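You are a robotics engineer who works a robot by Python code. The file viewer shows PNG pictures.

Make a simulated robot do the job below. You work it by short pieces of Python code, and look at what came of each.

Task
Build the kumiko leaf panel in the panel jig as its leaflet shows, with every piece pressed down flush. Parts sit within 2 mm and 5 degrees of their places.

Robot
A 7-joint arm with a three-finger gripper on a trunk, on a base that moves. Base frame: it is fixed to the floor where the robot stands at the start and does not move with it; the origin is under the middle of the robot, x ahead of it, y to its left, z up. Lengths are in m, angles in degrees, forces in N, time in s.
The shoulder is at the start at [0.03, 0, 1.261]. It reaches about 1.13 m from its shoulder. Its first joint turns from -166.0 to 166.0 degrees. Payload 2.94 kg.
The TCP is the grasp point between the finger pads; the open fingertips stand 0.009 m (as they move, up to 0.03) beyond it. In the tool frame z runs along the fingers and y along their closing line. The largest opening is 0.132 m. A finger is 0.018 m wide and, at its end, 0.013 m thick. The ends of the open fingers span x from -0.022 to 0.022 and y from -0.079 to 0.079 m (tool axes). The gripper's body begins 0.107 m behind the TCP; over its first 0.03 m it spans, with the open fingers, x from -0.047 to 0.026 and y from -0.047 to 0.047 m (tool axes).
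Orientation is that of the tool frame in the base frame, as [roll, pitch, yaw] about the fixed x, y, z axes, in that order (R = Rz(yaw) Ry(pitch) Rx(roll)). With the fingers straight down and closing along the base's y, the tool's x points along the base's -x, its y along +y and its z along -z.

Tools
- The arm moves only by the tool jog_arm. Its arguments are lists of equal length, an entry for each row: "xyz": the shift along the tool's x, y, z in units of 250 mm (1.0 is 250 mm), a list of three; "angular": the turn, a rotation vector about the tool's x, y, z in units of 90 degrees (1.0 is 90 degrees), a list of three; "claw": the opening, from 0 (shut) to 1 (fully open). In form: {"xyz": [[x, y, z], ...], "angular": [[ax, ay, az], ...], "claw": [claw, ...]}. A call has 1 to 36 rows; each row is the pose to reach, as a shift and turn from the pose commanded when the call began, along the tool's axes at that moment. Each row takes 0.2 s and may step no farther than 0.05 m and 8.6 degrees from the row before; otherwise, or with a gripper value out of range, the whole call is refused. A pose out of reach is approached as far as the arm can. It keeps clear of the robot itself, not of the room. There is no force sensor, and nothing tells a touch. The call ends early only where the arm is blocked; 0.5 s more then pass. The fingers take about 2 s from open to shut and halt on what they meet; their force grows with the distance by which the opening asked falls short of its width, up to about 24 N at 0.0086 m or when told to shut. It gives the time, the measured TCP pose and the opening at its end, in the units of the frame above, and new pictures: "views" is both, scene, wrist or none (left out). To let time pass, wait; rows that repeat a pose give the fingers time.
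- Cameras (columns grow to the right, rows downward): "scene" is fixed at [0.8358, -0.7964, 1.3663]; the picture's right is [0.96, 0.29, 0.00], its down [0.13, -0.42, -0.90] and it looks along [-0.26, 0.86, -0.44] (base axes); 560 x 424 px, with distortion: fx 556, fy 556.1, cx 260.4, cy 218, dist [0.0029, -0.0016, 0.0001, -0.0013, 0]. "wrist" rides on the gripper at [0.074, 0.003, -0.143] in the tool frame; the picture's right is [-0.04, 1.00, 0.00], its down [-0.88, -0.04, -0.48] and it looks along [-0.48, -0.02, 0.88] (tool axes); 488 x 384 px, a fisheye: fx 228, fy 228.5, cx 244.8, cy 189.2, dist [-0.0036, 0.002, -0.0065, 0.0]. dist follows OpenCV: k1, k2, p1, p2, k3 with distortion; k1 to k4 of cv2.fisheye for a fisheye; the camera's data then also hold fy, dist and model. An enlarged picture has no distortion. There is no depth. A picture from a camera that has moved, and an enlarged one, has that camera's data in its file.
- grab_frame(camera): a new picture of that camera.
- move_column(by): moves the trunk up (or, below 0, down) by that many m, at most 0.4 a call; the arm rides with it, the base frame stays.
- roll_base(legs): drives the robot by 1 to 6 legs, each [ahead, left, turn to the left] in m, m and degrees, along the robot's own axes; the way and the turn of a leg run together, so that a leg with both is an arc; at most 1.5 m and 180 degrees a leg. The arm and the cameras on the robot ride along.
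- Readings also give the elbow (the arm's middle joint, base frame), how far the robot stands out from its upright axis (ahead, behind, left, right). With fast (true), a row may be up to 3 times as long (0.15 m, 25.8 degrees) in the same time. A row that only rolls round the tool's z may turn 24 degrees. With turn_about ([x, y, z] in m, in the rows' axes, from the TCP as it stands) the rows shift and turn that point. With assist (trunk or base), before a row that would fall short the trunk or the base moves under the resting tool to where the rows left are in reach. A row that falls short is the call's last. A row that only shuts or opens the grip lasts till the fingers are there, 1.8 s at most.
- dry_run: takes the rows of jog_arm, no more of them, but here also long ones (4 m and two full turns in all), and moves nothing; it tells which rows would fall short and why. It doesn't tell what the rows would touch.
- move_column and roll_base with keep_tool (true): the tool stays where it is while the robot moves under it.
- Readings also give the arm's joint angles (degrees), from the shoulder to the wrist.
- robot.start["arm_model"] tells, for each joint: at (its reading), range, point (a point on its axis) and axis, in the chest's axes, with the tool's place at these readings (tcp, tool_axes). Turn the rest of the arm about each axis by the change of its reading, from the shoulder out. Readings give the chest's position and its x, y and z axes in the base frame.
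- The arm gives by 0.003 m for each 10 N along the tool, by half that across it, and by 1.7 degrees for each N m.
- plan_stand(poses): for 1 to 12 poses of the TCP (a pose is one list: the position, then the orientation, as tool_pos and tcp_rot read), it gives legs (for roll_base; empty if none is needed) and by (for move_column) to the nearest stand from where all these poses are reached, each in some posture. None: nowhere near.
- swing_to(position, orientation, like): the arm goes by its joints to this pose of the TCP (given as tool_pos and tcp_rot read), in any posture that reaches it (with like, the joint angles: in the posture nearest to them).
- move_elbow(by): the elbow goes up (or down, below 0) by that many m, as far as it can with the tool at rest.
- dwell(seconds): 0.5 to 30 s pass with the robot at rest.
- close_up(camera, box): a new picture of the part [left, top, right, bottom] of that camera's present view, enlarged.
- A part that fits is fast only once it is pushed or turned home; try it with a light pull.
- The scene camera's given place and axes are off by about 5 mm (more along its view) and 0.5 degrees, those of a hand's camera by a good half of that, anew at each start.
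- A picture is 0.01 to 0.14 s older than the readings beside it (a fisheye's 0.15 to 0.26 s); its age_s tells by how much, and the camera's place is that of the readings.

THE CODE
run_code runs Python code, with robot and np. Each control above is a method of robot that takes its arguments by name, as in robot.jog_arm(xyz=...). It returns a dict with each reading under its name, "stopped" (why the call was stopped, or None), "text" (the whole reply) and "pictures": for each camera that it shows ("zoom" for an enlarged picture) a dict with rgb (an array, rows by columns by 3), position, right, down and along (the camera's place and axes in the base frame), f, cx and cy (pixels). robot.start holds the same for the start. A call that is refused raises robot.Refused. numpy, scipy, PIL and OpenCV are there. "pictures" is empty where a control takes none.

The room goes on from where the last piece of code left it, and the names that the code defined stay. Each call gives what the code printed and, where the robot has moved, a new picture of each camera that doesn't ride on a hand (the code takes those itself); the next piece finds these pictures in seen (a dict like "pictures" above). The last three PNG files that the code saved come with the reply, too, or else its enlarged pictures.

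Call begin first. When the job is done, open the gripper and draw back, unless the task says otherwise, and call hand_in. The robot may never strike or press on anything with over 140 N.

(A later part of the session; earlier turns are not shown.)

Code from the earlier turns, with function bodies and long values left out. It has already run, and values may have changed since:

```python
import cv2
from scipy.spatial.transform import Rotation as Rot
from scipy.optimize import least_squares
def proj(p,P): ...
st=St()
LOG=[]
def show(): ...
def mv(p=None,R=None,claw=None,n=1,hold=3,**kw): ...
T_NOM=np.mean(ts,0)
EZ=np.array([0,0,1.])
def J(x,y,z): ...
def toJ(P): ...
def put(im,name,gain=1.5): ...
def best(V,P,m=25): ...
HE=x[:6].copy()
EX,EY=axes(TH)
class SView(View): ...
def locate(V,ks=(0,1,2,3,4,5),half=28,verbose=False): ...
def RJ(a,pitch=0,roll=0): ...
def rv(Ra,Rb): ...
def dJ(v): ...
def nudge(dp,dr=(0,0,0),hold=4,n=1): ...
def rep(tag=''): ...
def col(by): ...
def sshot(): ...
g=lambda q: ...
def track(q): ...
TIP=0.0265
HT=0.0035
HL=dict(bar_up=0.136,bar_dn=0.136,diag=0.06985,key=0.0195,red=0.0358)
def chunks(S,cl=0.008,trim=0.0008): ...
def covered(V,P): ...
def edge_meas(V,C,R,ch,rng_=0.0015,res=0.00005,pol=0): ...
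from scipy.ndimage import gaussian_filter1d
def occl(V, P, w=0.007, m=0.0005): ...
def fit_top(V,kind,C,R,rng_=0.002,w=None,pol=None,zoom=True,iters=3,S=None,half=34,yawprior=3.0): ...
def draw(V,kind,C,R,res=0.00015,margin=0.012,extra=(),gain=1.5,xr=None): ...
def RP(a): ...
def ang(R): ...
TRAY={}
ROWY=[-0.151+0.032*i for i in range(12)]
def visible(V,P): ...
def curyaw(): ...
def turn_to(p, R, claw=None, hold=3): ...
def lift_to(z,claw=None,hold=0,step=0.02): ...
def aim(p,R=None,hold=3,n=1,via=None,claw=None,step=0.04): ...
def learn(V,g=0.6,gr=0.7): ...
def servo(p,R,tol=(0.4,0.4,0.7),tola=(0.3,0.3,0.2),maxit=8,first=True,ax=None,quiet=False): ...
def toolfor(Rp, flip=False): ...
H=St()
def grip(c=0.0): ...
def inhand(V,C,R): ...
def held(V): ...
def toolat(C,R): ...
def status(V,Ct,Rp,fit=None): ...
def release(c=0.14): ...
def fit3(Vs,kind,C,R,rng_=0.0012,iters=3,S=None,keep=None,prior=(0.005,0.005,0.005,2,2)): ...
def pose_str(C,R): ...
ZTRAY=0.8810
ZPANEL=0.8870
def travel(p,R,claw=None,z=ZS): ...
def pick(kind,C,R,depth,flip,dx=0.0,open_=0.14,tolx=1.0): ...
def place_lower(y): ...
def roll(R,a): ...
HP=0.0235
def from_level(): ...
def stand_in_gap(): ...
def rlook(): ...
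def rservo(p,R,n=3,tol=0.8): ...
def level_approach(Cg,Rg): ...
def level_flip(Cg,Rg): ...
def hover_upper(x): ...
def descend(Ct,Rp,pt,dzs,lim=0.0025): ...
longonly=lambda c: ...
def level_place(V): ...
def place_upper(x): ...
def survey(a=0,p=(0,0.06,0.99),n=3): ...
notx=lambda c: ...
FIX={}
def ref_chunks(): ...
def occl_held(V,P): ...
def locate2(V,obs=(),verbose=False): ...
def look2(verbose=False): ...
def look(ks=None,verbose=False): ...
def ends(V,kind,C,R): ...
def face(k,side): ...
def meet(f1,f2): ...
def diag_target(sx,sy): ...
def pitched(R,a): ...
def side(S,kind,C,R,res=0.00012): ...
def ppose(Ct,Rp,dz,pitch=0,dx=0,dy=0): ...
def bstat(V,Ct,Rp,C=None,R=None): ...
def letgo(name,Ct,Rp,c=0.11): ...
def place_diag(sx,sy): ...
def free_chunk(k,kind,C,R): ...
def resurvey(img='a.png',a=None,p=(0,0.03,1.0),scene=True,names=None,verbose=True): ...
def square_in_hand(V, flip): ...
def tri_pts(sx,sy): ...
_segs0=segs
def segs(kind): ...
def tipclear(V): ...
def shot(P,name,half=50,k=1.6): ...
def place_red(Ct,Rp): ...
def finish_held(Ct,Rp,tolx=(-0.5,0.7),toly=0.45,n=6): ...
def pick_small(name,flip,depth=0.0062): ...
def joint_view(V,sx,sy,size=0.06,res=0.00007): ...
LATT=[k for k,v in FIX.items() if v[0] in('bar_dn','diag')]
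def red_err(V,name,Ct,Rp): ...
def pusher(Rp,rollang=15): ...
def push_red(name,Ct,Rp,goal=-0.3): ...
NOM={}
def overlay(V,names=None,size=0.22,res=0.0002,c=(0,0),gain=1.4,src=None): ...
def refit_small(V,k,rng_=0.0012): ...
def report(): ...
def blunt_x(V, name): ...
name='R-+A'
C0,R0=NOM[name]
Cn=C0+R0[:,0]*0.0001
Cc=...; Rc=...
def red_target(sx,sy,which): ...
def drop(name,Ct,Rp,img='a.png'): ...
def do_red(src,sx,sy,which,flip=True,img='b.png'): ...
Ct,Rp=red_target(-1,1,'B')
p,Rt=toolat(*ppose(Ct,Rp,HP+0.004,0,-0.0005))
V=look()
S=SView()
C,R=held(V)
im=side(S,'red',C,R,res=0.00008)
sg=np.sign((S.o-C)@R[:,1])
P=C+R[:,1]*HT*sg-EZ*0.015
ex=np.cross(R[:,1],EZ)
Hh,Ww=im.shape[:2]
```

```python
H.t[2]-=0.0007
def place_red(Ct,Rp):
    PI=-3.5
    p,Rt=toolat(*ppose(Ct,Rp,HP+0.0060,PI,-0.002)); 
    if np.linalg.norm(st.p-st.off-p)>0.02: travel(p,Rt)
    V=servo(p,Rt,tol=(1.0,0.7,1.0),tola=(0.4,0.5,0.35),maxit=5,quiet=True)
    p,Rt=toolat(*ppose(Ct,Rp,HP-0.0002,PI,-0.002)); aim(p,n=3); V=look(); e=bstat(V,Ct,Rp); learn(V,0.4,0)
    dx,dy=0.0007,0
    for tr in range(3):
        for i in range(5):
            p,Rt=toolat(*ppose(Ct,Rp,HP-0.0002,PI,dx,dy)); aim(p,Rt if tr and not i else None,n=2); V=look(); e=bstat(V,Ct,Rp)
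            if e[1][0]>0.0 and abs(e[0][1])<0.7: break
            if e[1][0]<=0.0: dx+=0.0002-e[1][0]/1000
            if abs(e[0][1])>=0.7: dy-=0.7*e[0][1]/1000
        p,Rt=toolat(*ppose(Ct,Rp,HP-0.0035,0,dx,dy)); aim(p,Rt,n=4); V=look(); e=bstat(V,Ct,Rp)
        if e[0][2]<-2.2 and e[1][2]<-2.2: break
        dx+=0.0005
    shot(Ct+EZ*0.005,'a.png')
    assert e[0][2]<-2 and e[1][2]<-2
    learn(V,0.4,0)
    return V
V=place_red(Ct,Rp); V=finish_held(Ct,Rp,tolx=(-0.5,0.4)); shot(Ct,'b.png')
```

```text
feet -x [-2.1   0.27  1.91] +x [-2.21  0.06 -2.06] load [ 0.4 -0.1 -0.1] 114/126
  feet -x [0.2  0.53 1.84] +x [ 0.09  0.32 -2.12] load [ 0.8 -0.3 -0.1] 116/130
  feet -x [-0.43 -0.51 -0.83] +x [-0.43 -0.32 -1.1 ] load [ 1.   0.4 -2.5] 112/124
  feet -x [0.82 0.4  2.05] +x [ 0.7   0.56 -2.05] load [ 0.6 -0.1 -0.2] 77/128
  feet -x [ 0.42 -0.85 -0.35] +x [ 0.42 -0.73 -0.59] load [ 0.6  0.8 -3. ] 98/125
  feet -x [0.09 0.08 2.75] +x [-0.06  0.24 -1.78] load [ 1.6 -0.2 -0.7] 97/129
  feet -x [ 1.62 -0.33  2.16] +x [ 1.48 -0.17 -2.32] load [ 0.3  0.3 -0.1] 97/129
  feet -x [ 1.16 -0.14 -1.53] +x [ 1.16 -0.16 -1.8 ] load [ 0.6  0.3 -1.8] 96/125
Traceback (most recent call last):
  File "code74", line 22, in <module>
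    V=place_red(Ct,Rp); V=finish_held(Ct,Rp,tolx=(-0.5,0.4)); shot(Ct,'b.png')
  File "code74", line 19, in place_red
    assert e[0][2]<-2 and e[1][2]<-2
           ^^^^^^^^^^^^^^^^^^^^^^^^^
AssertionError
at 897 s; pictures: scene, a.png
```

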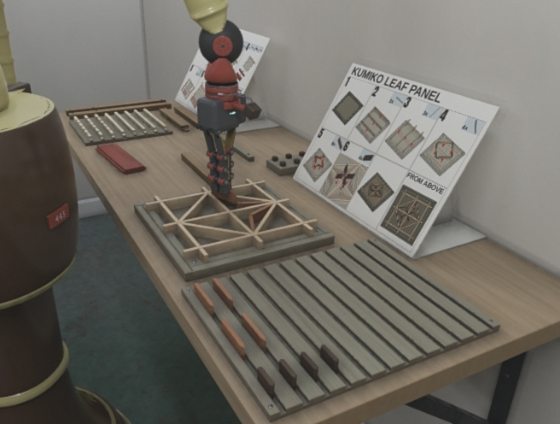

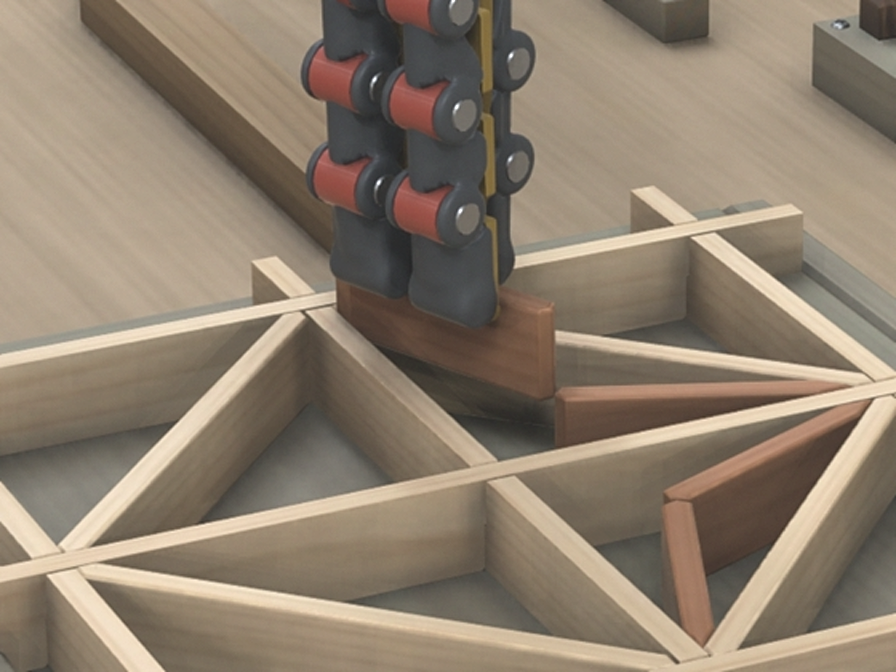

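```python
def side_ov(V,kind,res=0.00008):
    S=SView(); C,R=held(V); S.zoom(C,46); im=side(S,kind,C,R,res=res)
    sg=np.sign((S.o-C)@R[:,1]); P=C+R[:,1]*HT*sg-EZ*0.015; ex=np.cross(R[:,1],EZ); Hh,Ww=im.shape[:2]
    x0,x1=dict(red=(-0.034,0.027),key=(-0.016,0.016))[kind]
    for a,b in [((x0,0),(x1,0)),((x0,-HP),(x1,-HP)),((x0,0),(x0,-HP)),((x1,0),(x1,-HP))]:
        for t in np.linspace(0,1,80):
            q=np.array(a)+t*np.subtract(b,a); X=C+R[:,1]*HT*sg+R[:,0]*q[0]+R[:,2]*q[1]-P
            im[int(round(-X[2]/res+(Hh-1)/2)),int(round(X@ex/res+(Ww-1)/2))]=[0,0,255]
    return im
V=look(); bstat(V,Ct,Rp); C,R=held(V); V.zoom(C-R[:,0]*0.028,30); V.zoom(C+R[:,0]*0.028,30)
put(side_ov(V,'red'),'a.png',1.5); put(draw(V,'red',C,R,res=0.00008,margin=0.016),'b.png',1); show(); print(st.last['chest position'], st.off)
for l in LOG[-12:]: print(np.round(toJ(l[0])*1000,1),np.round(toJ(l[3])*1000,1),l[5])
```

```text
feet -x [ 1.17 -0.14 -1.52] +x [ 1.17 -0.16 -1.81] load [ 0.6  0.3 -1.8] 96/125
t 897.2 pos [0.4632, 0.1944, 0.9281] rot [179.8, 0.0, -22.9] w 0.0067 err mm [-0.18 -1.59  0.73] deg [-0.34  0.13 -0.13] J [-24.2, 18.9, 37.3, 102.6, -0.4, 21.0, -132.6]
[0.0055, 0.0022, 1.2681] [ 0.0018  0.0016 -0.0008]
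[-66.1  19.4 931.1] [-65.7  17.9 932.6] 0.0067
[-63.1  20.6 927.1] [-61.4  19.3 932.3] 0.0067
[-62.8  20.6 933.8] [-63.   18.8 934. ] 0.0067
[-64.   19.9 936.4] [-62.5  18.9 935.6] 0.0067
[-64.   19.6 930.7] [-62.8  17.3 931.4] 0.0067
[-66.7  18.6 930.6] [-66.2  16.9 932.2] 0.0067
[-64.2  19.6 927.4] [-62.8  19.3 930.9] 0.0067
[-67.1  18.4 930.6] [-65.   15.5 930.8] 0.0067
[-64.6  19.4 927.4] [-63.9  19.2 931.1] 0.0067
[-67.6  18.2 930.6] [-65.8  15.5 931.1] 0.0067
[-67.8  18.1 930.6] [-66.8  16.5 931. ] 0.0067
[-65.3  19.1 927.4] [-64.3  17.9 928.1] 0.0067
at 897 s; pictures: a.png, b.png
```

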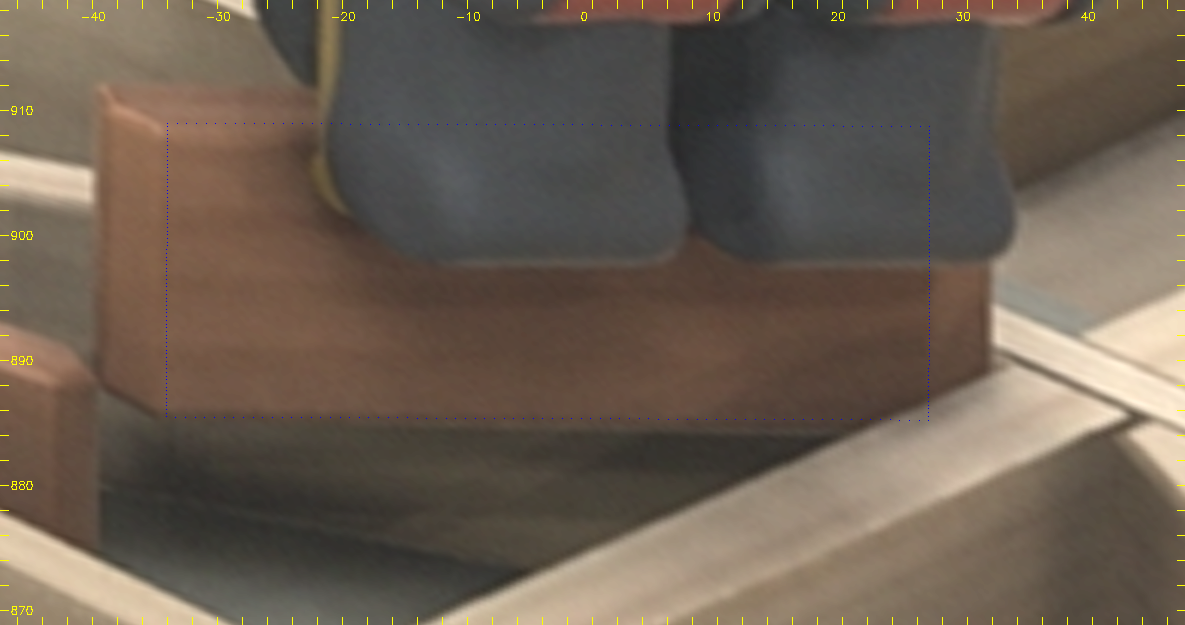

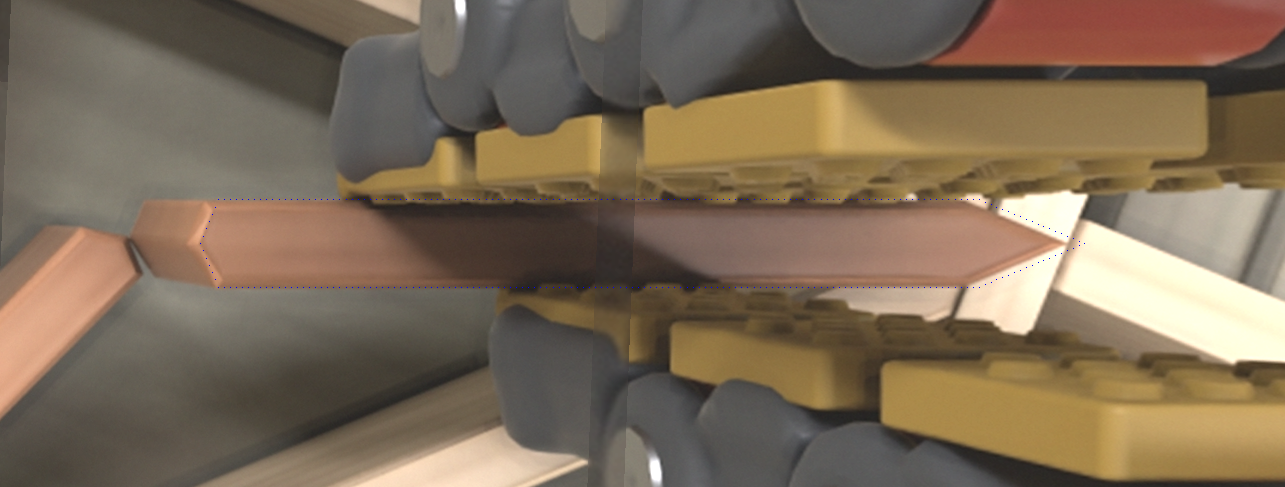

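```python
C,R=held(V); inhand(V,C-EZ*0.0013+R[:,0]*0.0003,pitched(R,-1.3)); bstat(V,Ct,Rp)
Ct2=Ct+Rp[:,0]*0.0008
p,Rt=toolat(*ppose(Ct2,Rp,HP-0.008,0,0)); aim(p,Rt,n=4); V=look(); e=bstat(V,Ct2,Rp)
V=finish_held(Ct2,Rp,tolx=(-0.5,0.4),n=4); C,R=held(V); V.zoom(C-R[:,0]*0.028,30); V.zoom(C+R[:,0]*0.028,30)
put(side_ov(V,'red'),'a.png',1.5); put(draw(V,'red',C,R,res=0.00008,margin=0.016),'b.png',1)
```

```text
feet -x [ 0.95 -0.14 -2.01] +x [ 0.92 -0.16 -3.91] load [ 0.6  0.3 -1.8] 96/125
  feet -x [-0.94  0.51 -6.8 ] +x [-0.94  0.44 -6.91] load [ 0.9 -0.3 -1.1] 87/120
  feet -x [  0.4   -0.04 -15.83] +x [  0.4   -0.12 -16.01] load [-0.5  0.3 -2. ] 84/113
   tips above 3.58
  feet -x [ -0.16   0.18 -17.59] +x [ -0.16   0.12 -17.76] load [-0.2  0.1 -1.4] 82/112
   tips above 1.83
at 901 s; pictures: scene, a.png, b.png
```

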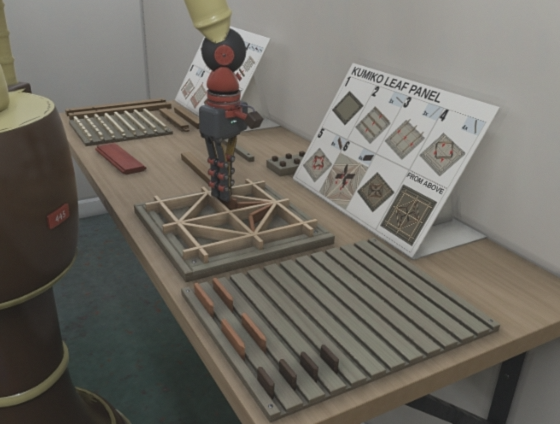

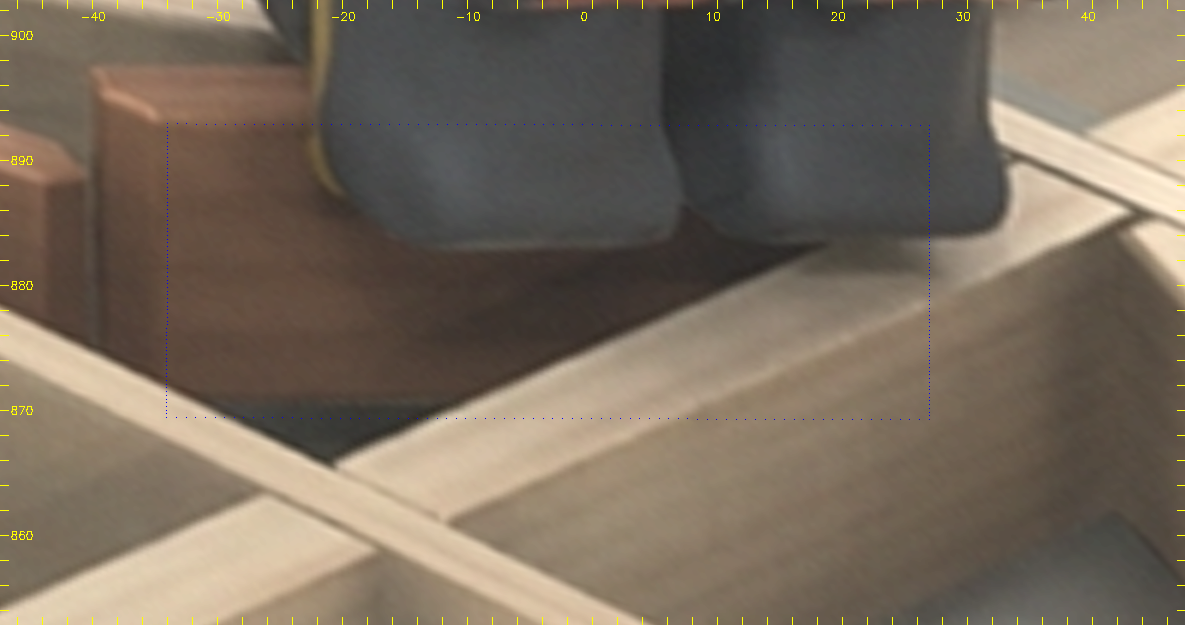

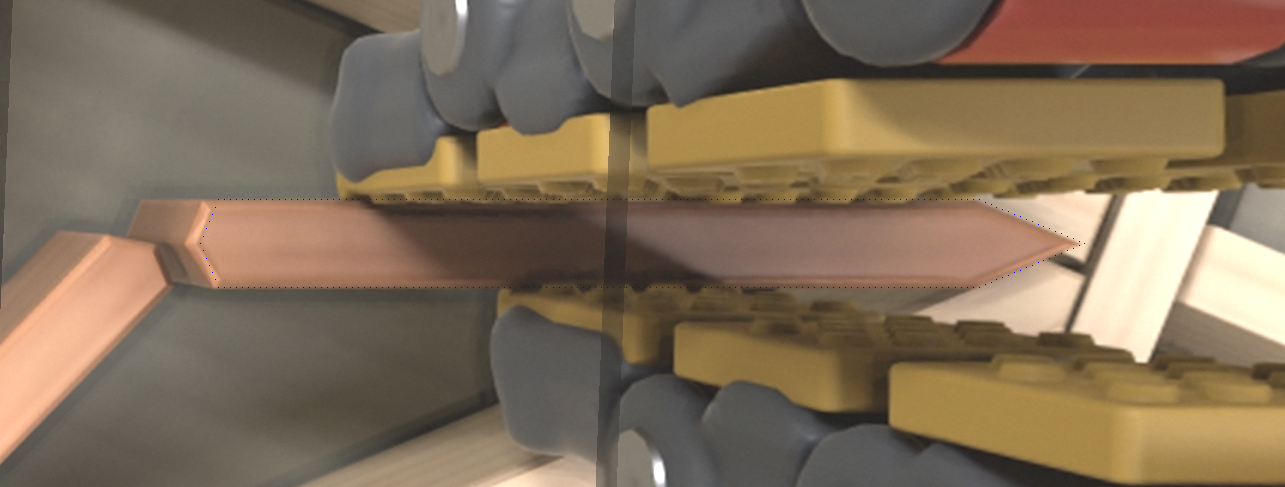

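```python
V=drop('R-+B',Ct2,Rp,'b.png'); refit_small(V,'R-+A',0.002); blunt_x(V,'R-+A'); put(joint_view(V,-1,1),'c.png',1)
```

```text
R-+B blunt end off nominal [-0.94  1.04] yaw -0.85 16 18 [0.07, 0.05, -0.77, -0.62]
   R-+A blunt end off nominal [ 0.67 -0.37] yaw 0.46 15 18 [-0.0, -0.65, -0.22, -0.43]
at 907 s; pictures: scene, b.png, c.png
```

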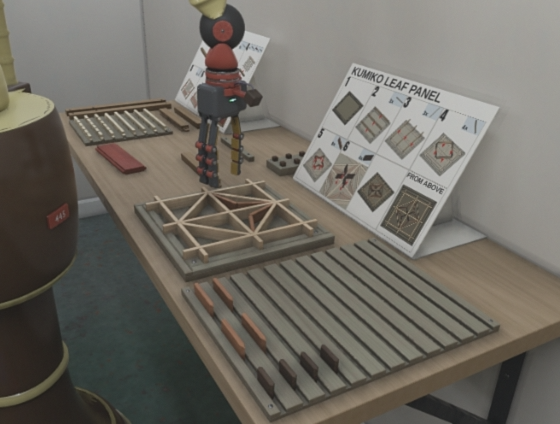

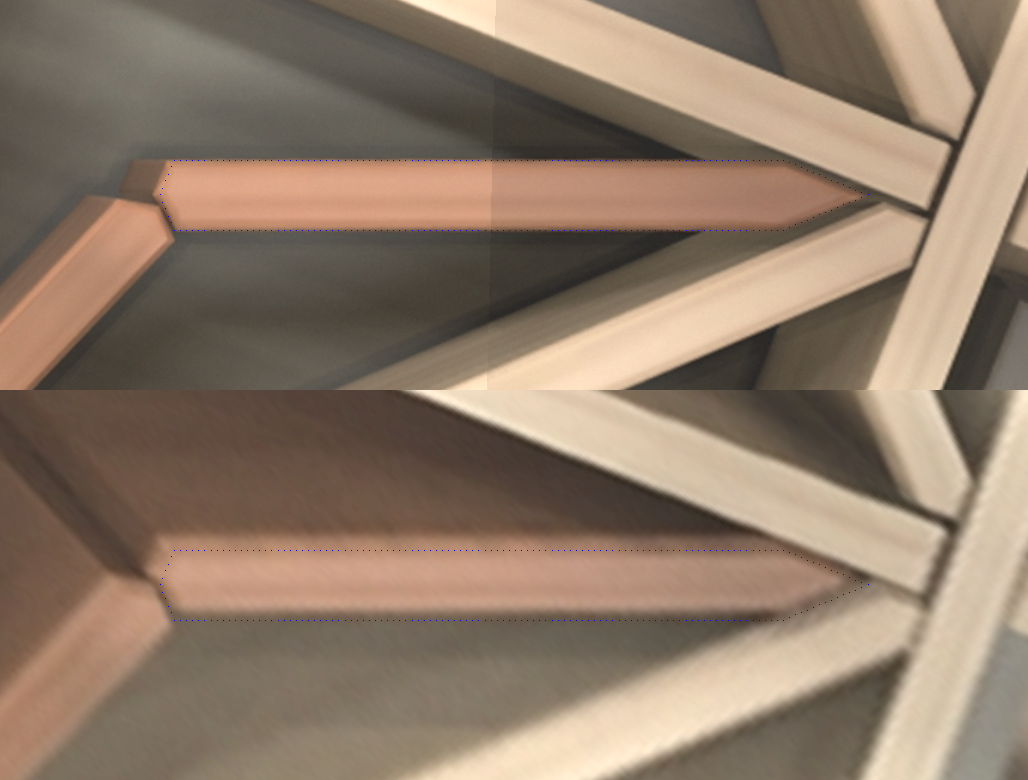

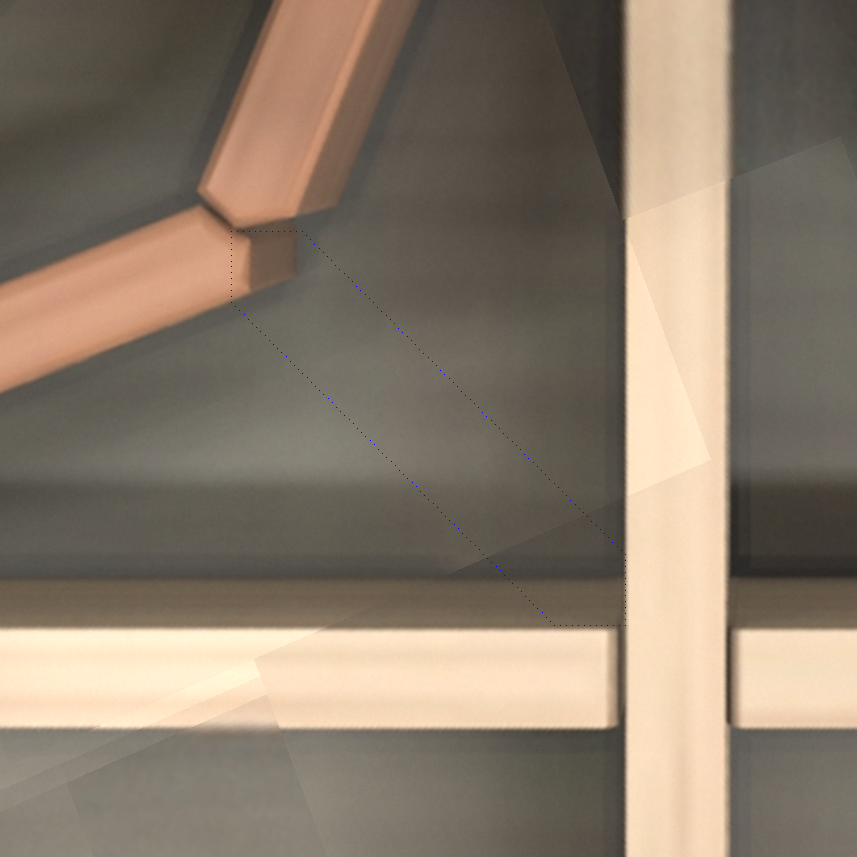

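```python
def sil_fit(V,kind,C,R,rng_=0.0025,zoom=True):
    # outline by hue on the sides that face away from the camera, at the foot of the top chamfer
    C=np.array(C,float); R=R.copy(); w=max(0.0085,V.r['gripper_width']+0.001); res=0.00005
    for s in(-1,1):
        P=C+R[:,0]*s*(HL[kind]-0.008)
        if zoom and (best(V,P,50) is None or best(V,P,50)['f']<1100): V.zoom(P,30)
    for it in range(3):
        A=[];y=[]; rg=rng_ if it==0 else 0.0008; Cz=C-R[:,2]*0.00065
        for c,t,n,l in chunks(segs(kind),cl=0.008,trim=0.0012):
            P=Cz+R[:,:2]@c; nn=R[:,:2]@n; d=V.o-P
            if nn@d>0.012*np.linalg.norm(d): continue
            if any(occl(V,P+R[:,:2]@t*k*l/2,w) for k in(-1,1)): continue
            q=best(V,P,10)
            if q is None: continue
            s=np.arange(-int(rg/res)-8,int(rg/res)+9)*res
            G=P+np.linspace(-l/2,l/2,10)[:,None,None]*(R[:,:2]@t)+s[None,:,None]*nn
            uv=proj(q,G.reshape(-1,3)).reshape(10,len(s),2).astype(np.float32)
            im=cv2.remap(q['rgb'].astype(np.float32),uv[...,0],uv[...,1],cv2.INTER_CUBIC,borderMode=cv2.BORDER_REPLICATE).mean(0)
            h=(im[:,0]-im[:,1])/(im.sum(1)+20); g=-np.gradient(gaussian_filter1d(h,2.5)); g[:8]=0; g[-8:]=0; i=g.argmax()
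            if g[i]<0.0015: continue
            m=np.linalg.norm(np.gradient(gaussian_filter1d(im,2.0,axis=0),axis=0),axis=1); lo,hi=max(0,i-5),min(len(s),i+6); j=lo+m[lo:hi].argmax()
            A.append([n[0],n[1],c[0]*n[1]-c[1]*n[0]]); y.append(s[j] if lo<j<hi-1 else s[i])
        A=np.array(A);y=np.array(y)
        f=lambda x: np.r_[(A@x-y)/0.0001,x[0]/0.01,x[1]/0.01,x[2]/0.05]
        s_=least_squares(f,np.zeros(3),loss='soft_l1',x_scale=[1e-4,1e-4,1e-3])
        C=C+R[:,:2]@s_.x[:2]; R=R@Rot.from_rotvec([0,0,s_.x[2]]).as_matrix()
    r=(A@s_.x-y)*1000
    return C,R,dict(n=len(r),inl=int((abs(r)<0.2).sum()),rx=np.round(r[abs(A[:,0])>0.3],2).tolist())
def blunt_x(V,name):
    kind,C,R=FIX[name]; C,R,info=sil_fit(V,kind,C,R); FIX[name]=(kind,C,R); C0,R0=NOM[name]
    b=R0.T@((C-R[:,0]*HL[kind])-(C0-R0[:,0]*HL[kind]))*1000
    print('  ',name,'blunt end off nominal',np.round(b[:2],2),'yaw',round((ang(R)-ang(R0)+180)%360-180,2),info); return b
for k in ('R-+B','R-+A','R++A','R++B'): blunt_x(V,k)
V=resurvey('c.png',scene=False,names=LATT,verbose=False)
for k in ('R-+B','R-+A','R++A','R++B'): blunt_x(V,k)
def pick_small(name,flip,depth=0.0062):
    kind,x_,y_=TRAY[name]; C=J(x_,y_,ZTRAY); R=RP(0); Rt=toolfor(R,flip)
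    tgt=lambda C: C+Rt[:,1]*(-H.y0)+EZ*(TIP-depth)
    pt=tgt(C); travel(pt,Rt,0.14)
    V=servo(pt+EZ*(depth+0.006),Rt,tol=(2,2,2),tola=(0.6,0.4,0.6),maxit=3,quiet=True)
    C,R2,info=fit_top(V,kind,C,R,yawprior=0.2); print(' found',pose_str(C,R2),info['inl'],info['n'],V.ok); pt=tgt(C)
    assert np.linalg.norm(C-J(x_,y_,ZTRAY))<0.002
    V=servo(pt,Rt,tol=(1.5 if kind=='red' else 1.0,0.8,0.6),tola=(0.6,0.4,0.6),maxit=6,quiet=True)
    w=grip(); assert 0.005<w<0.009
    V=look(); inhand(V,C,R); H.kind=kind
    lift_to(st.p[2]+0.028,step=0.008,hold=3); V=look(); dx=square_in_hand(V,flip)
    C,R=held(V); ch=[c for c in chunks(segs(kind),cl=0.02) if abs(c[2][0])>0.3]
    par=np.array([0.0007*((V.o-(C+R[:,:2]@c[0]))@R[:,0])/0.171 for c in ch]); d=np.median(dx-par); print(' x correction',round(d*1000,2),np.round((dx-par)*1000,2))
    if kind=='red': C2,R2,info=sil_fit(V,kind,C,R); print(' by outline',np.round(R.T@(C2-C)*1000,2),info)
    if abs(d)<0.001: inhand(V,C+R[:,0]*d,R)
    print(' in hand',np.round(H.t*1000,2),'w',st.last['gripper_width'],V.ok)
    return V
def place_first(Ct,Rp):
    p,Rt=toolat(*ppose(Ct,Rp,HP+0.004,0,-0.003)); travel(p,Rt)
    V=servo(p,Rt,tol=(1.0,0.7,1.5),tola=(0.4,0.4,0.35),maxit=5,quiet=True)
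    p,Rt=toolat(*ppose(Ct,Rp,HP-0.005,0,-0.003)); aim(p,n=3); V=look(); e=bstat(V,Ct,Rp); assert e[1][2]<-3; learn(V,0.4,0)
    p,Rt=toolat(*ppose(Ct,Rp,TIP-H.t[2]+0.003,0,-0.002)); aim(p,n=3); V=look(); e=bstat(V,Ct,Rp); learn(V,0.4,0)
V=pick_small('R2',True,0.006); Ct,Rp=red_target(-1,-1,'A'); print(ang(Rp))
place_first(Ct,Rp); V=finish_held(Ct,Rp,tolx=(-0.4,0.4)); shot(Ct,'a.png'); V=drop('R--A',Ct,Rp,'b.png')
```

```text
R-+B blunt end off nominal [-0.81  0.99] yaw -0.86 {'n': 16, 'inl': 16, 'rx': [0.03, -0.03]}
   R-+A blunt end off nominal [ 0.52 -0.29] yaw 0.5 {'n': 10, 'inl': 8, 'rx': [0.07, -0.29, -0.34]}
   R++A blunt end off nominal [0.1  0.92] yaw -1.28 {'n': 11, 'inl': 9, 'rx': [0.03, -0.5, -0.13, -0.48]}
   R++B blunt end off nominal [2.15 0.55] yaw -0.16 {'n': 16, 'inl': 15, 'rx': [-0.06, 0.06]}
   R-+B blunt end off nominal [-1.02  0.91] yaw -0.71 {'n': 8, 'inl': 7, 'rx': [0.0]}
   R-+A blunt end off nominal [ 1.54 -0.05] yaw 0.34 {'n': 9, 'inl': 7, 'rx': [-0.39, 0.39]}
   R++A blunt end off nominal [1.02 1.01] yaw -1.27 {'n': 9, 'inl': 8, 'rx': [0.06, -0.06]}
   R++B blunt end off nominal [0.81 0.13] yaw 0.37 {'n': 9, 'inl': 9, 'rx': [-0.09, -0.03]}
 found [ 234.91 -118.9   881.  ] yaw -0.14 pitch 0.00 16 18 2
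 end offsets [ 0.29  0.36 -0.25  0.57] [-35, 31, 31, -35] [ 3.1 11.4  6.1  4.4]
 x correction 0.58 [0.45 0.79 0.17 0.72]
 by outline [ 0.46 -0.21 -0.  ] {'n': 14, 'inl': 10, 'rx': [0.01, -0.01]}
 in hand [-0.45 -0.07 20.06] w 0.0072 3
room beyond nominal 0.96 shift 0.4
-67.23717598447666
  feet -x [-4.48 -0.75 -3.86] +x [-4.48 -0.51 -4.01] load [ 1.4  0.7 -1.1] 109/121
  feet -x [ -3.88  -0.41 -12.34] +x [ -3.88  -0.16 -12.49] load [ 1.8  0.3 -1.6] 102/113
  feet -x [  0.37  -0.41 -13.52] +x [  0.37  -0.16 -13.68] load [-0.5  0.4 -1.9] 100/111
   tips above 3.46
  feet -x [ -0.45  -0.54 -14.22] +x [ -0.45  -0.3  -14.37] load [ 0.1  0.7 -2.3] 105/114
   tips above 2.76
  feet -x [  0.03  -0.28 -15.09] +x [  0.03  -0.03 -15.26] load [-0.1  0.8 -2.1] 101/110
   tips above 1.89
   R--A blunt end off nominal [1.91 0.69] yaw -0.47 {'n': 16, 'inl': 16, 'rx': [0.06, -0.06]}
at 944 s; pictures: scene, c.png, a.png, b.png
```

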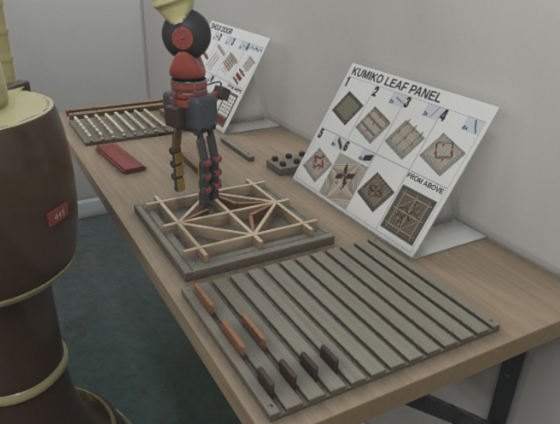

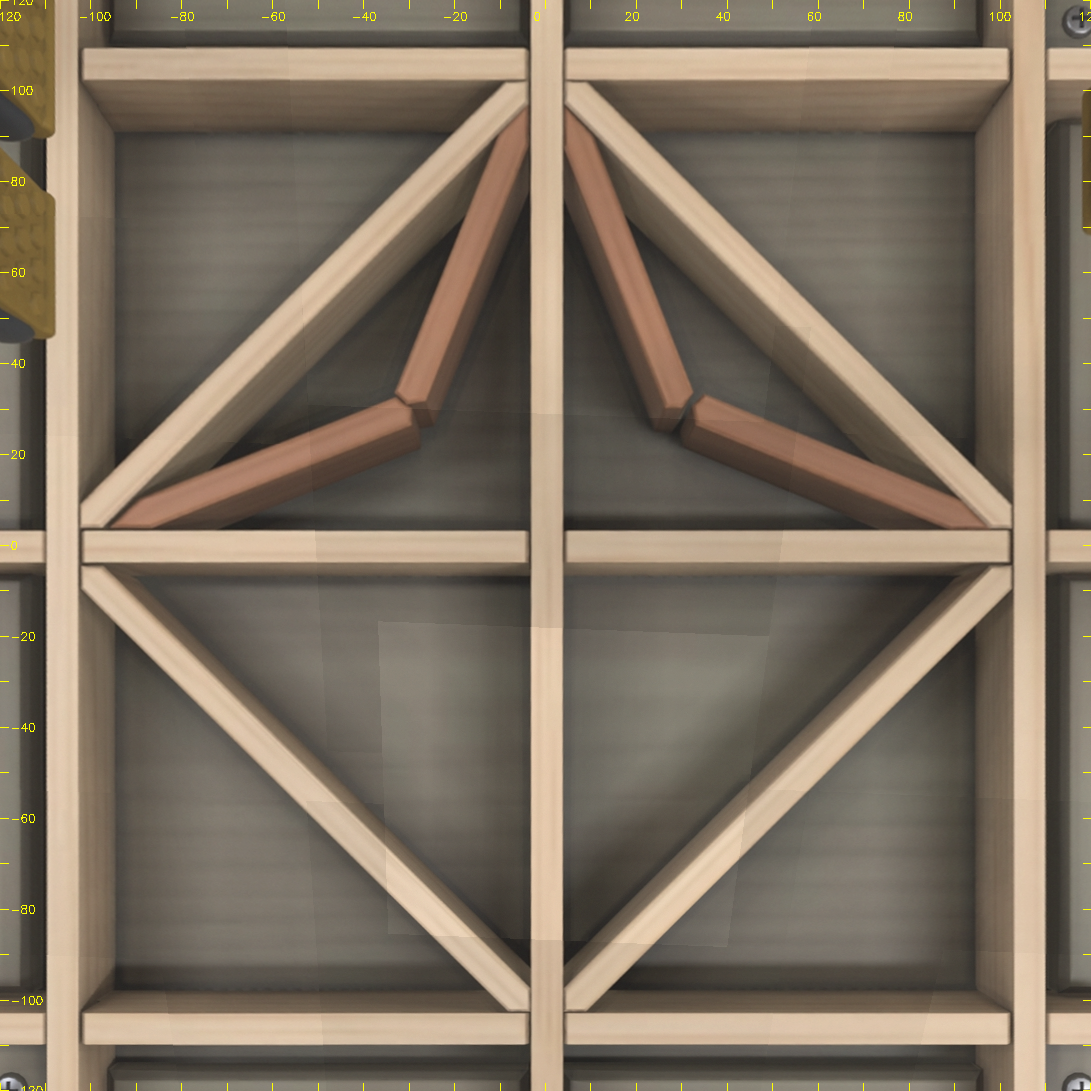

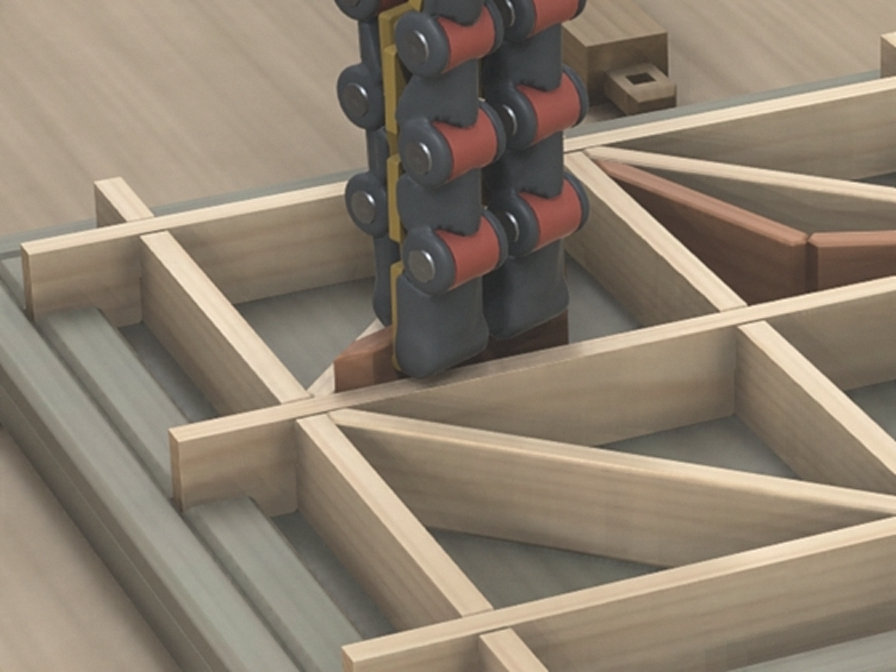

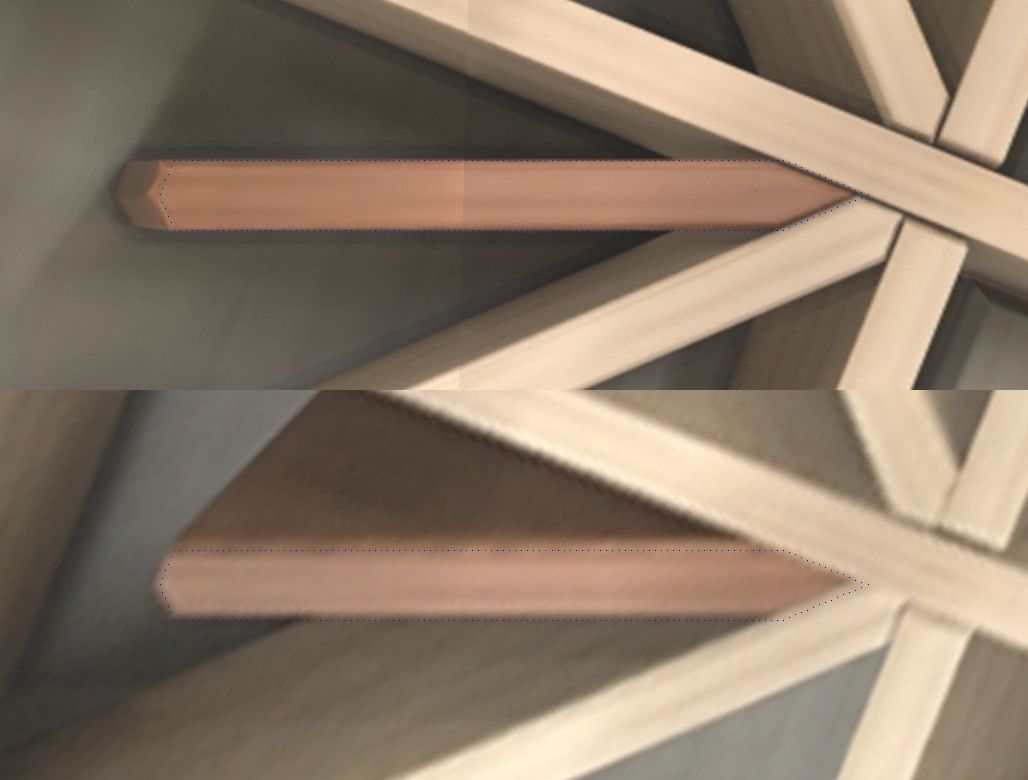

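```python
def blunt_x(V,name,rng_=0.002):
    kind,C,R=FIX[name]; C2,R,info=sil_fit(V,kind,C,R); C=C+R[:,1]*((C2-C)@R[:,1])
    ch=[c for c in chunks(segs(kind),cl=0.02,trim=0.001) if c[2][0]<-0.3]; ds=[]
    for it in range(2):
        M=edge_meas(V,C-EZ*0.00065,R,ch,rng_ if it==0 else 0.0008,pol=1); ds=np.array([m[0]/c[2][0] for c,m in zip(ch,M)])
        C=C+R[:,0]*ds[M[:,1].argmax()]
    FIX[name]=(kind,C,R); C0,R0=NOM[name]
    b=R0.T@((C-R[:,0]*HL[kind])-(C0-R0[:,0]*HL[kind]))*1000
    print('  ',name,'blunt end off nominal',np.round(b[:2],2),'yaw',round((ang(R)-ang(R0)+180)%360-180,2),np.round(ds*1000,2),np.round(M[:,1],1)); return b
blunt_x(V,'R--A')
V=pick_small('R3',True,0.0062); Ct,Rp=red_target(-1,-1,'B'); print(ang(Rp))
V=place_red(Ct,Rp); V=finish_held(Ct,Rp,tolx=(-0.3,0.6)); shot(Ct,'a.png'); V=drop('R--B',Ct,Rp,'b.png'); put(joint_view(V,-1,-1),'c.png',1)
```

```text
R--A blunt end off nominal [1.49 0.68] yaw -0.44 [-0.01 -0.63] [4.3 3.1]
 found [ 339.59 -119.47  881.  ] yaw -0.17 pitch 0.00 17 18 1
 end offsets [ 0.26  0.23 -0.4   0.39] [-35, 31, 31, -35] [ 3.2 11.5  3.7  5. ]
 x correction 0.49 [0.42 0.66 0.03 0.55]
 by outline [ 0.52 -0.12  0.  ] {'n': 13, 'inl': 11, 'rx': [0.03, -0.03]}
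 in hand [-1.35 -0.07 20.59] w 0.0068 1
room beyond nominal 1.19 shift 0.4
157.79323228747052
  feet -x [-2.33  0.08  2.83] +x [-2.46 -0.21 -1.48] load [ 0.4  0.  -0.9] 117/128
  feet -x [ 0.93 -0.18  2.01] +x [ 0.8  -0.44 -2.31] load [-0.2  0.3 -0.1] 100/127
  feet -x [ 1.72 -0.72 -3.49] +x [ 1.72 -0.47 -3.68] load [-1.1  0.6  0.1] 93/118
  feet -x [  0.35  -0.68 -16.27] +x [  0.35  -0.54 -16.43] load [-0.4  0.5  0.4] 92/110
   tips above 1.24
  feet -x [ -0.08   0.29 -15.73] +x [ -0.08   0.44 -15.92] load [-0.2 -0.1  0.1] 92/112
   tips above 1.76
   R--B blunt end off nominal [-1.5  -0.36] yaw 0.78 [0.65 0.  ] [3.9 8.8]
at 979 s; pictures: scene, a.png, b.png, c.png
```

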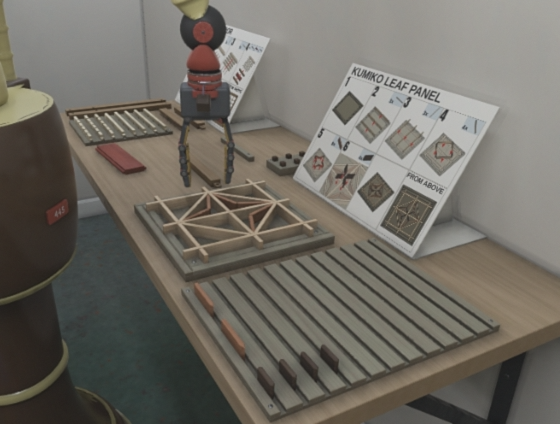

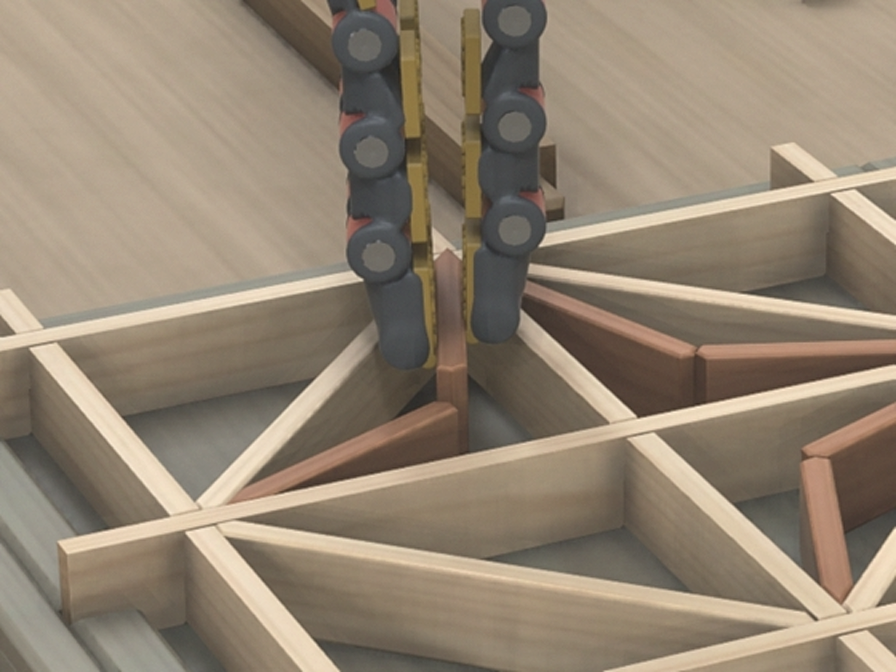

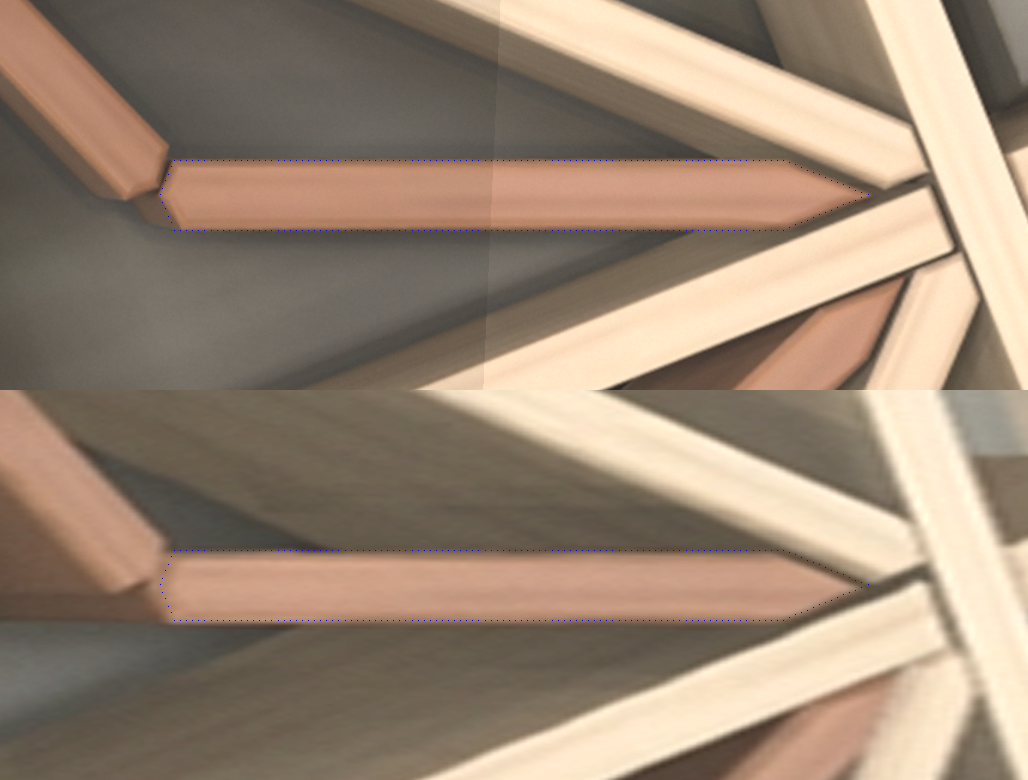

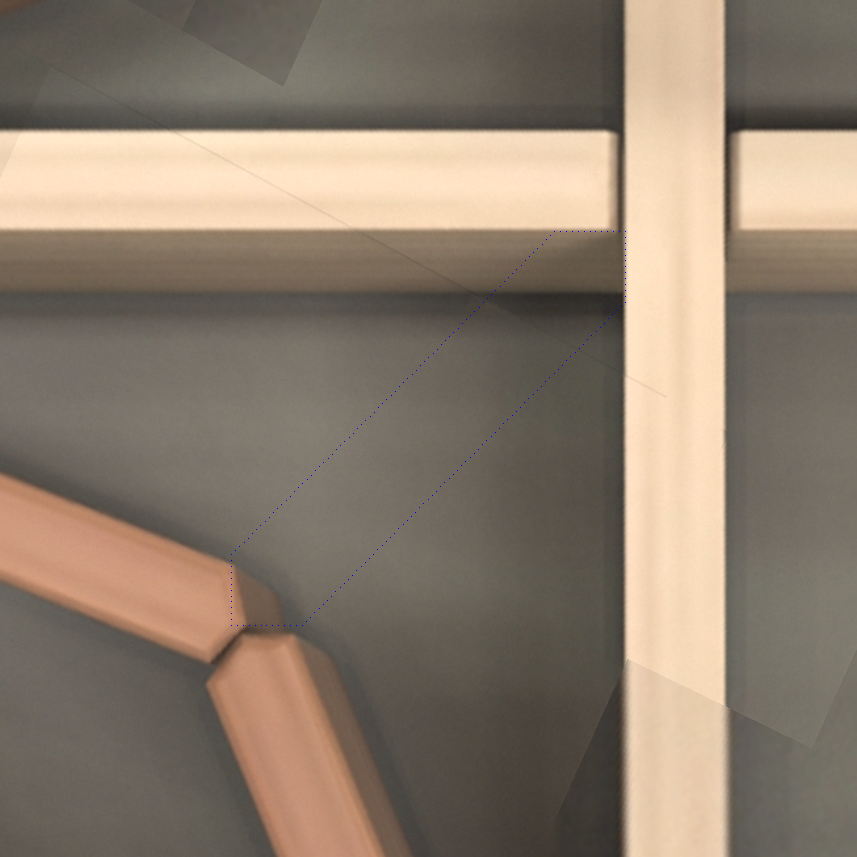

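```python
def cam_over(P,a,h=0.012,claw=0.8):
    Rt=RJ(a); o=Rt@(T_NOM+HE[:3]); p=np.array([P[0]-o[0],P[1]-o[1],P[2]+TIP+h+0.002]); travel(p,Rt,claw); aim(p,Rt,hold=4)
    V=look(); return V
def close_patch(V,P,R,size=0.016,res=0.00004,gain=1.6):
    V.zoom(P,24); return np.clip(V.rect(P,R[:,0],R[:,1],size,size,res)*gain,0,255).astype(np.uint8)
tiles=[]
for P in (J(0.2005,ROWY[0],ZTRAY-0.0006),J(0.3056,ROWY[0],ZTRAY-0.0006),J(0.417,ROWY[1],ZTRAY-0.0006)):
    V=cam_over(P,-90,0.02); t=[close_patch(V,P,RP(0))]; t.append(close_patch(V,P+EX*(0.0655 if P[0]<0 or toJ(P)[0]<0.4 else 0.035),RP(0))); tiles.append(np.vstack(t)); print(toJ(V.o),V.ok)
put(np.hstack(tiles),'a.png',1)
```

```text
[ 0.2026 -0.1516  1.0785] 2
[ 0.306  -0.1495  1.0784] 2
[ 0.421  -0.118   1.0812] 2
at 994 s; pictures: scene, a.png
```

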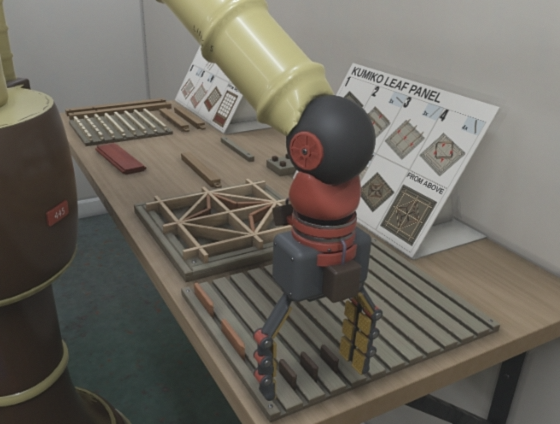

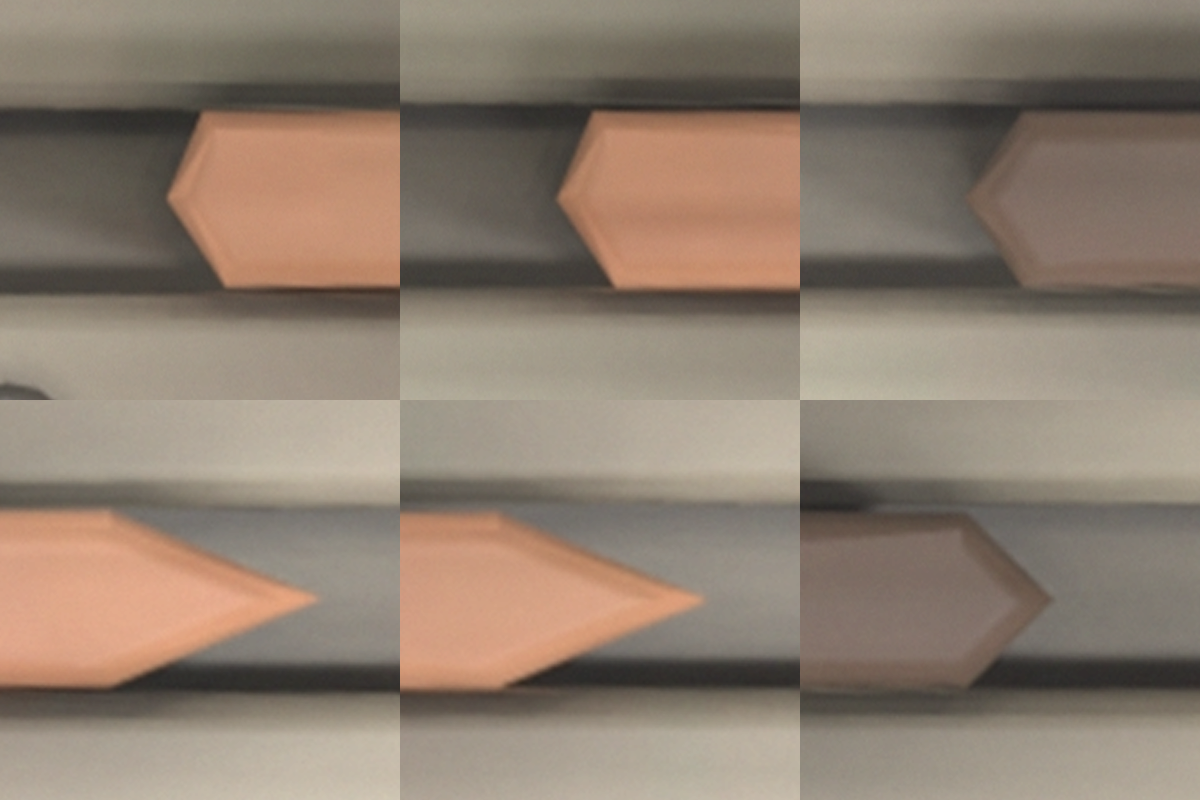

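```python
def segs(kind):
    h=HT
    if kind in('red','redf'):
        L=0.0358; a,b=(0.00234,0.00145) if kind=='red' else (0.00145,0.00234)
        P=[(-L,0),(-L+a,-h),(L-0.00845,-h),(L,0),(L-0.00845,h),(-L+b,h)]
    elif kind=='key':
        L=0.01925; P=[(-L,0),(-L+0.00234,-h),(L-h,-h),(L,0),(L-h,h),(-L+0.00234,h)]
    else: return _segs0(kind)
    return list(zip(P,P[1:]+P[:1]))
HL['red']=HL['redf']=0.0358; HL['key']=0.01925
for sx in(1,-1):
    for sy in(1,-1):
        n='+-'[sx<0]+'+-'[sy<0]; P=lambda x,y: J(sx*x*1.0012e-3,sy*y*1.0012e-3,ZPANEL); I_=P(31.05,31.05)
        for w_,T in (('A',P(3.5,97.55)),('B',P(97.55,3.5))):
            d=(T-I_)/np.linalg.norm(T-I_); NOM['R'+n+w_]=((T+I_)/2,RP(np.degrees(np.arctan2(d@EY,d@EX))))
        NOM['K'+n]=(P(17.275,17.275),RP(np.degrees(np.arctan2(-sy,-sx))))
def kind_of(k):
    if k[0]=='R': return 'red' if (NOM[k][1][:,1]@(NOM[k][0]-J(0,0,ZPANEL)))>0 else 'redf'
    return dict(K='key',D='diag').get(k[0],'bar_dn')
print({k:kind_of(k) for k in NOM if k[0]=='R'})
def overlay(V,names,size=0.22,res=0.0002,c=(0,0),gain=1.4,src=None,z=None):
    im=np.clip(V.rect(J(c[0],c[1],z or ZPANEL),EX,EY,size,size,res)*gain,0,255).astype(np.uint8); n=im.shape[0]
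    for k in names:
        C,R=(src or FIX)[k][-2:]
        for a,b in segs(kind_of(k)):
            for t in np.linspace(0,1,int(np.linalg.norm(np.subtract(a,b))/res/5)+2):
                P=toJ(C+R[:,:2]@(np.array(a)+t*np.subtract(b,a))); u,v=int(round((P[0]-c[0])/res+(n-1)/2)),int(round(-(P[1]-c[1])/res+(n-1)/2))
                if 0<=u<n and 0<=v<n: im[v,u]=[0,0,255]
    return im
tiles=[]
for i in range(4):
    P=J(0.4349,ROWY[i],ZTRAY-0.0006)
    if i in(0,2): V=cam_over(P+EY*0.016,-90,0.02)
    V.zoom(P,30); tiles.append(np.clip(V.rect(P,EX,EY,0.046,0.012,0.00005)*2.0,0,255).astype(np.uint8))
put(np.vstack(tiles),'a.png',1)
def over_joint(sx,sy,a=0):
    P=J(sx*0.031,sy*0.031,ZPANEL); V=cam_over(P,a,0.012); V.zoom(P,24); n='+-'[sx<0]+'+-'[sy<0]
    return V,overlay(V,['R'+n+'A','R'+n+'B','K'+n],size=0.022,res=0.00005,c=(sx*0.031,sy*0.031),src=NOM,z=ZPANEL-0.0006,gain=1.6)
put(np.hstack([over_joint(*q_)[1] for q_ in [(1,1),(-1,1),(-1,-1)]]),'b.png',1)
```

```text
{'R++A': 'redf', 'R++B': 'red', 'R+-A': 'red', 'R+-B': 'redf', 'R-+A': 'red', 'R-+B': 'redf', 'R--A': 'redf', 'R--B': 'red'}
at 1013 s; pictures: scene, a.png, b.png
```

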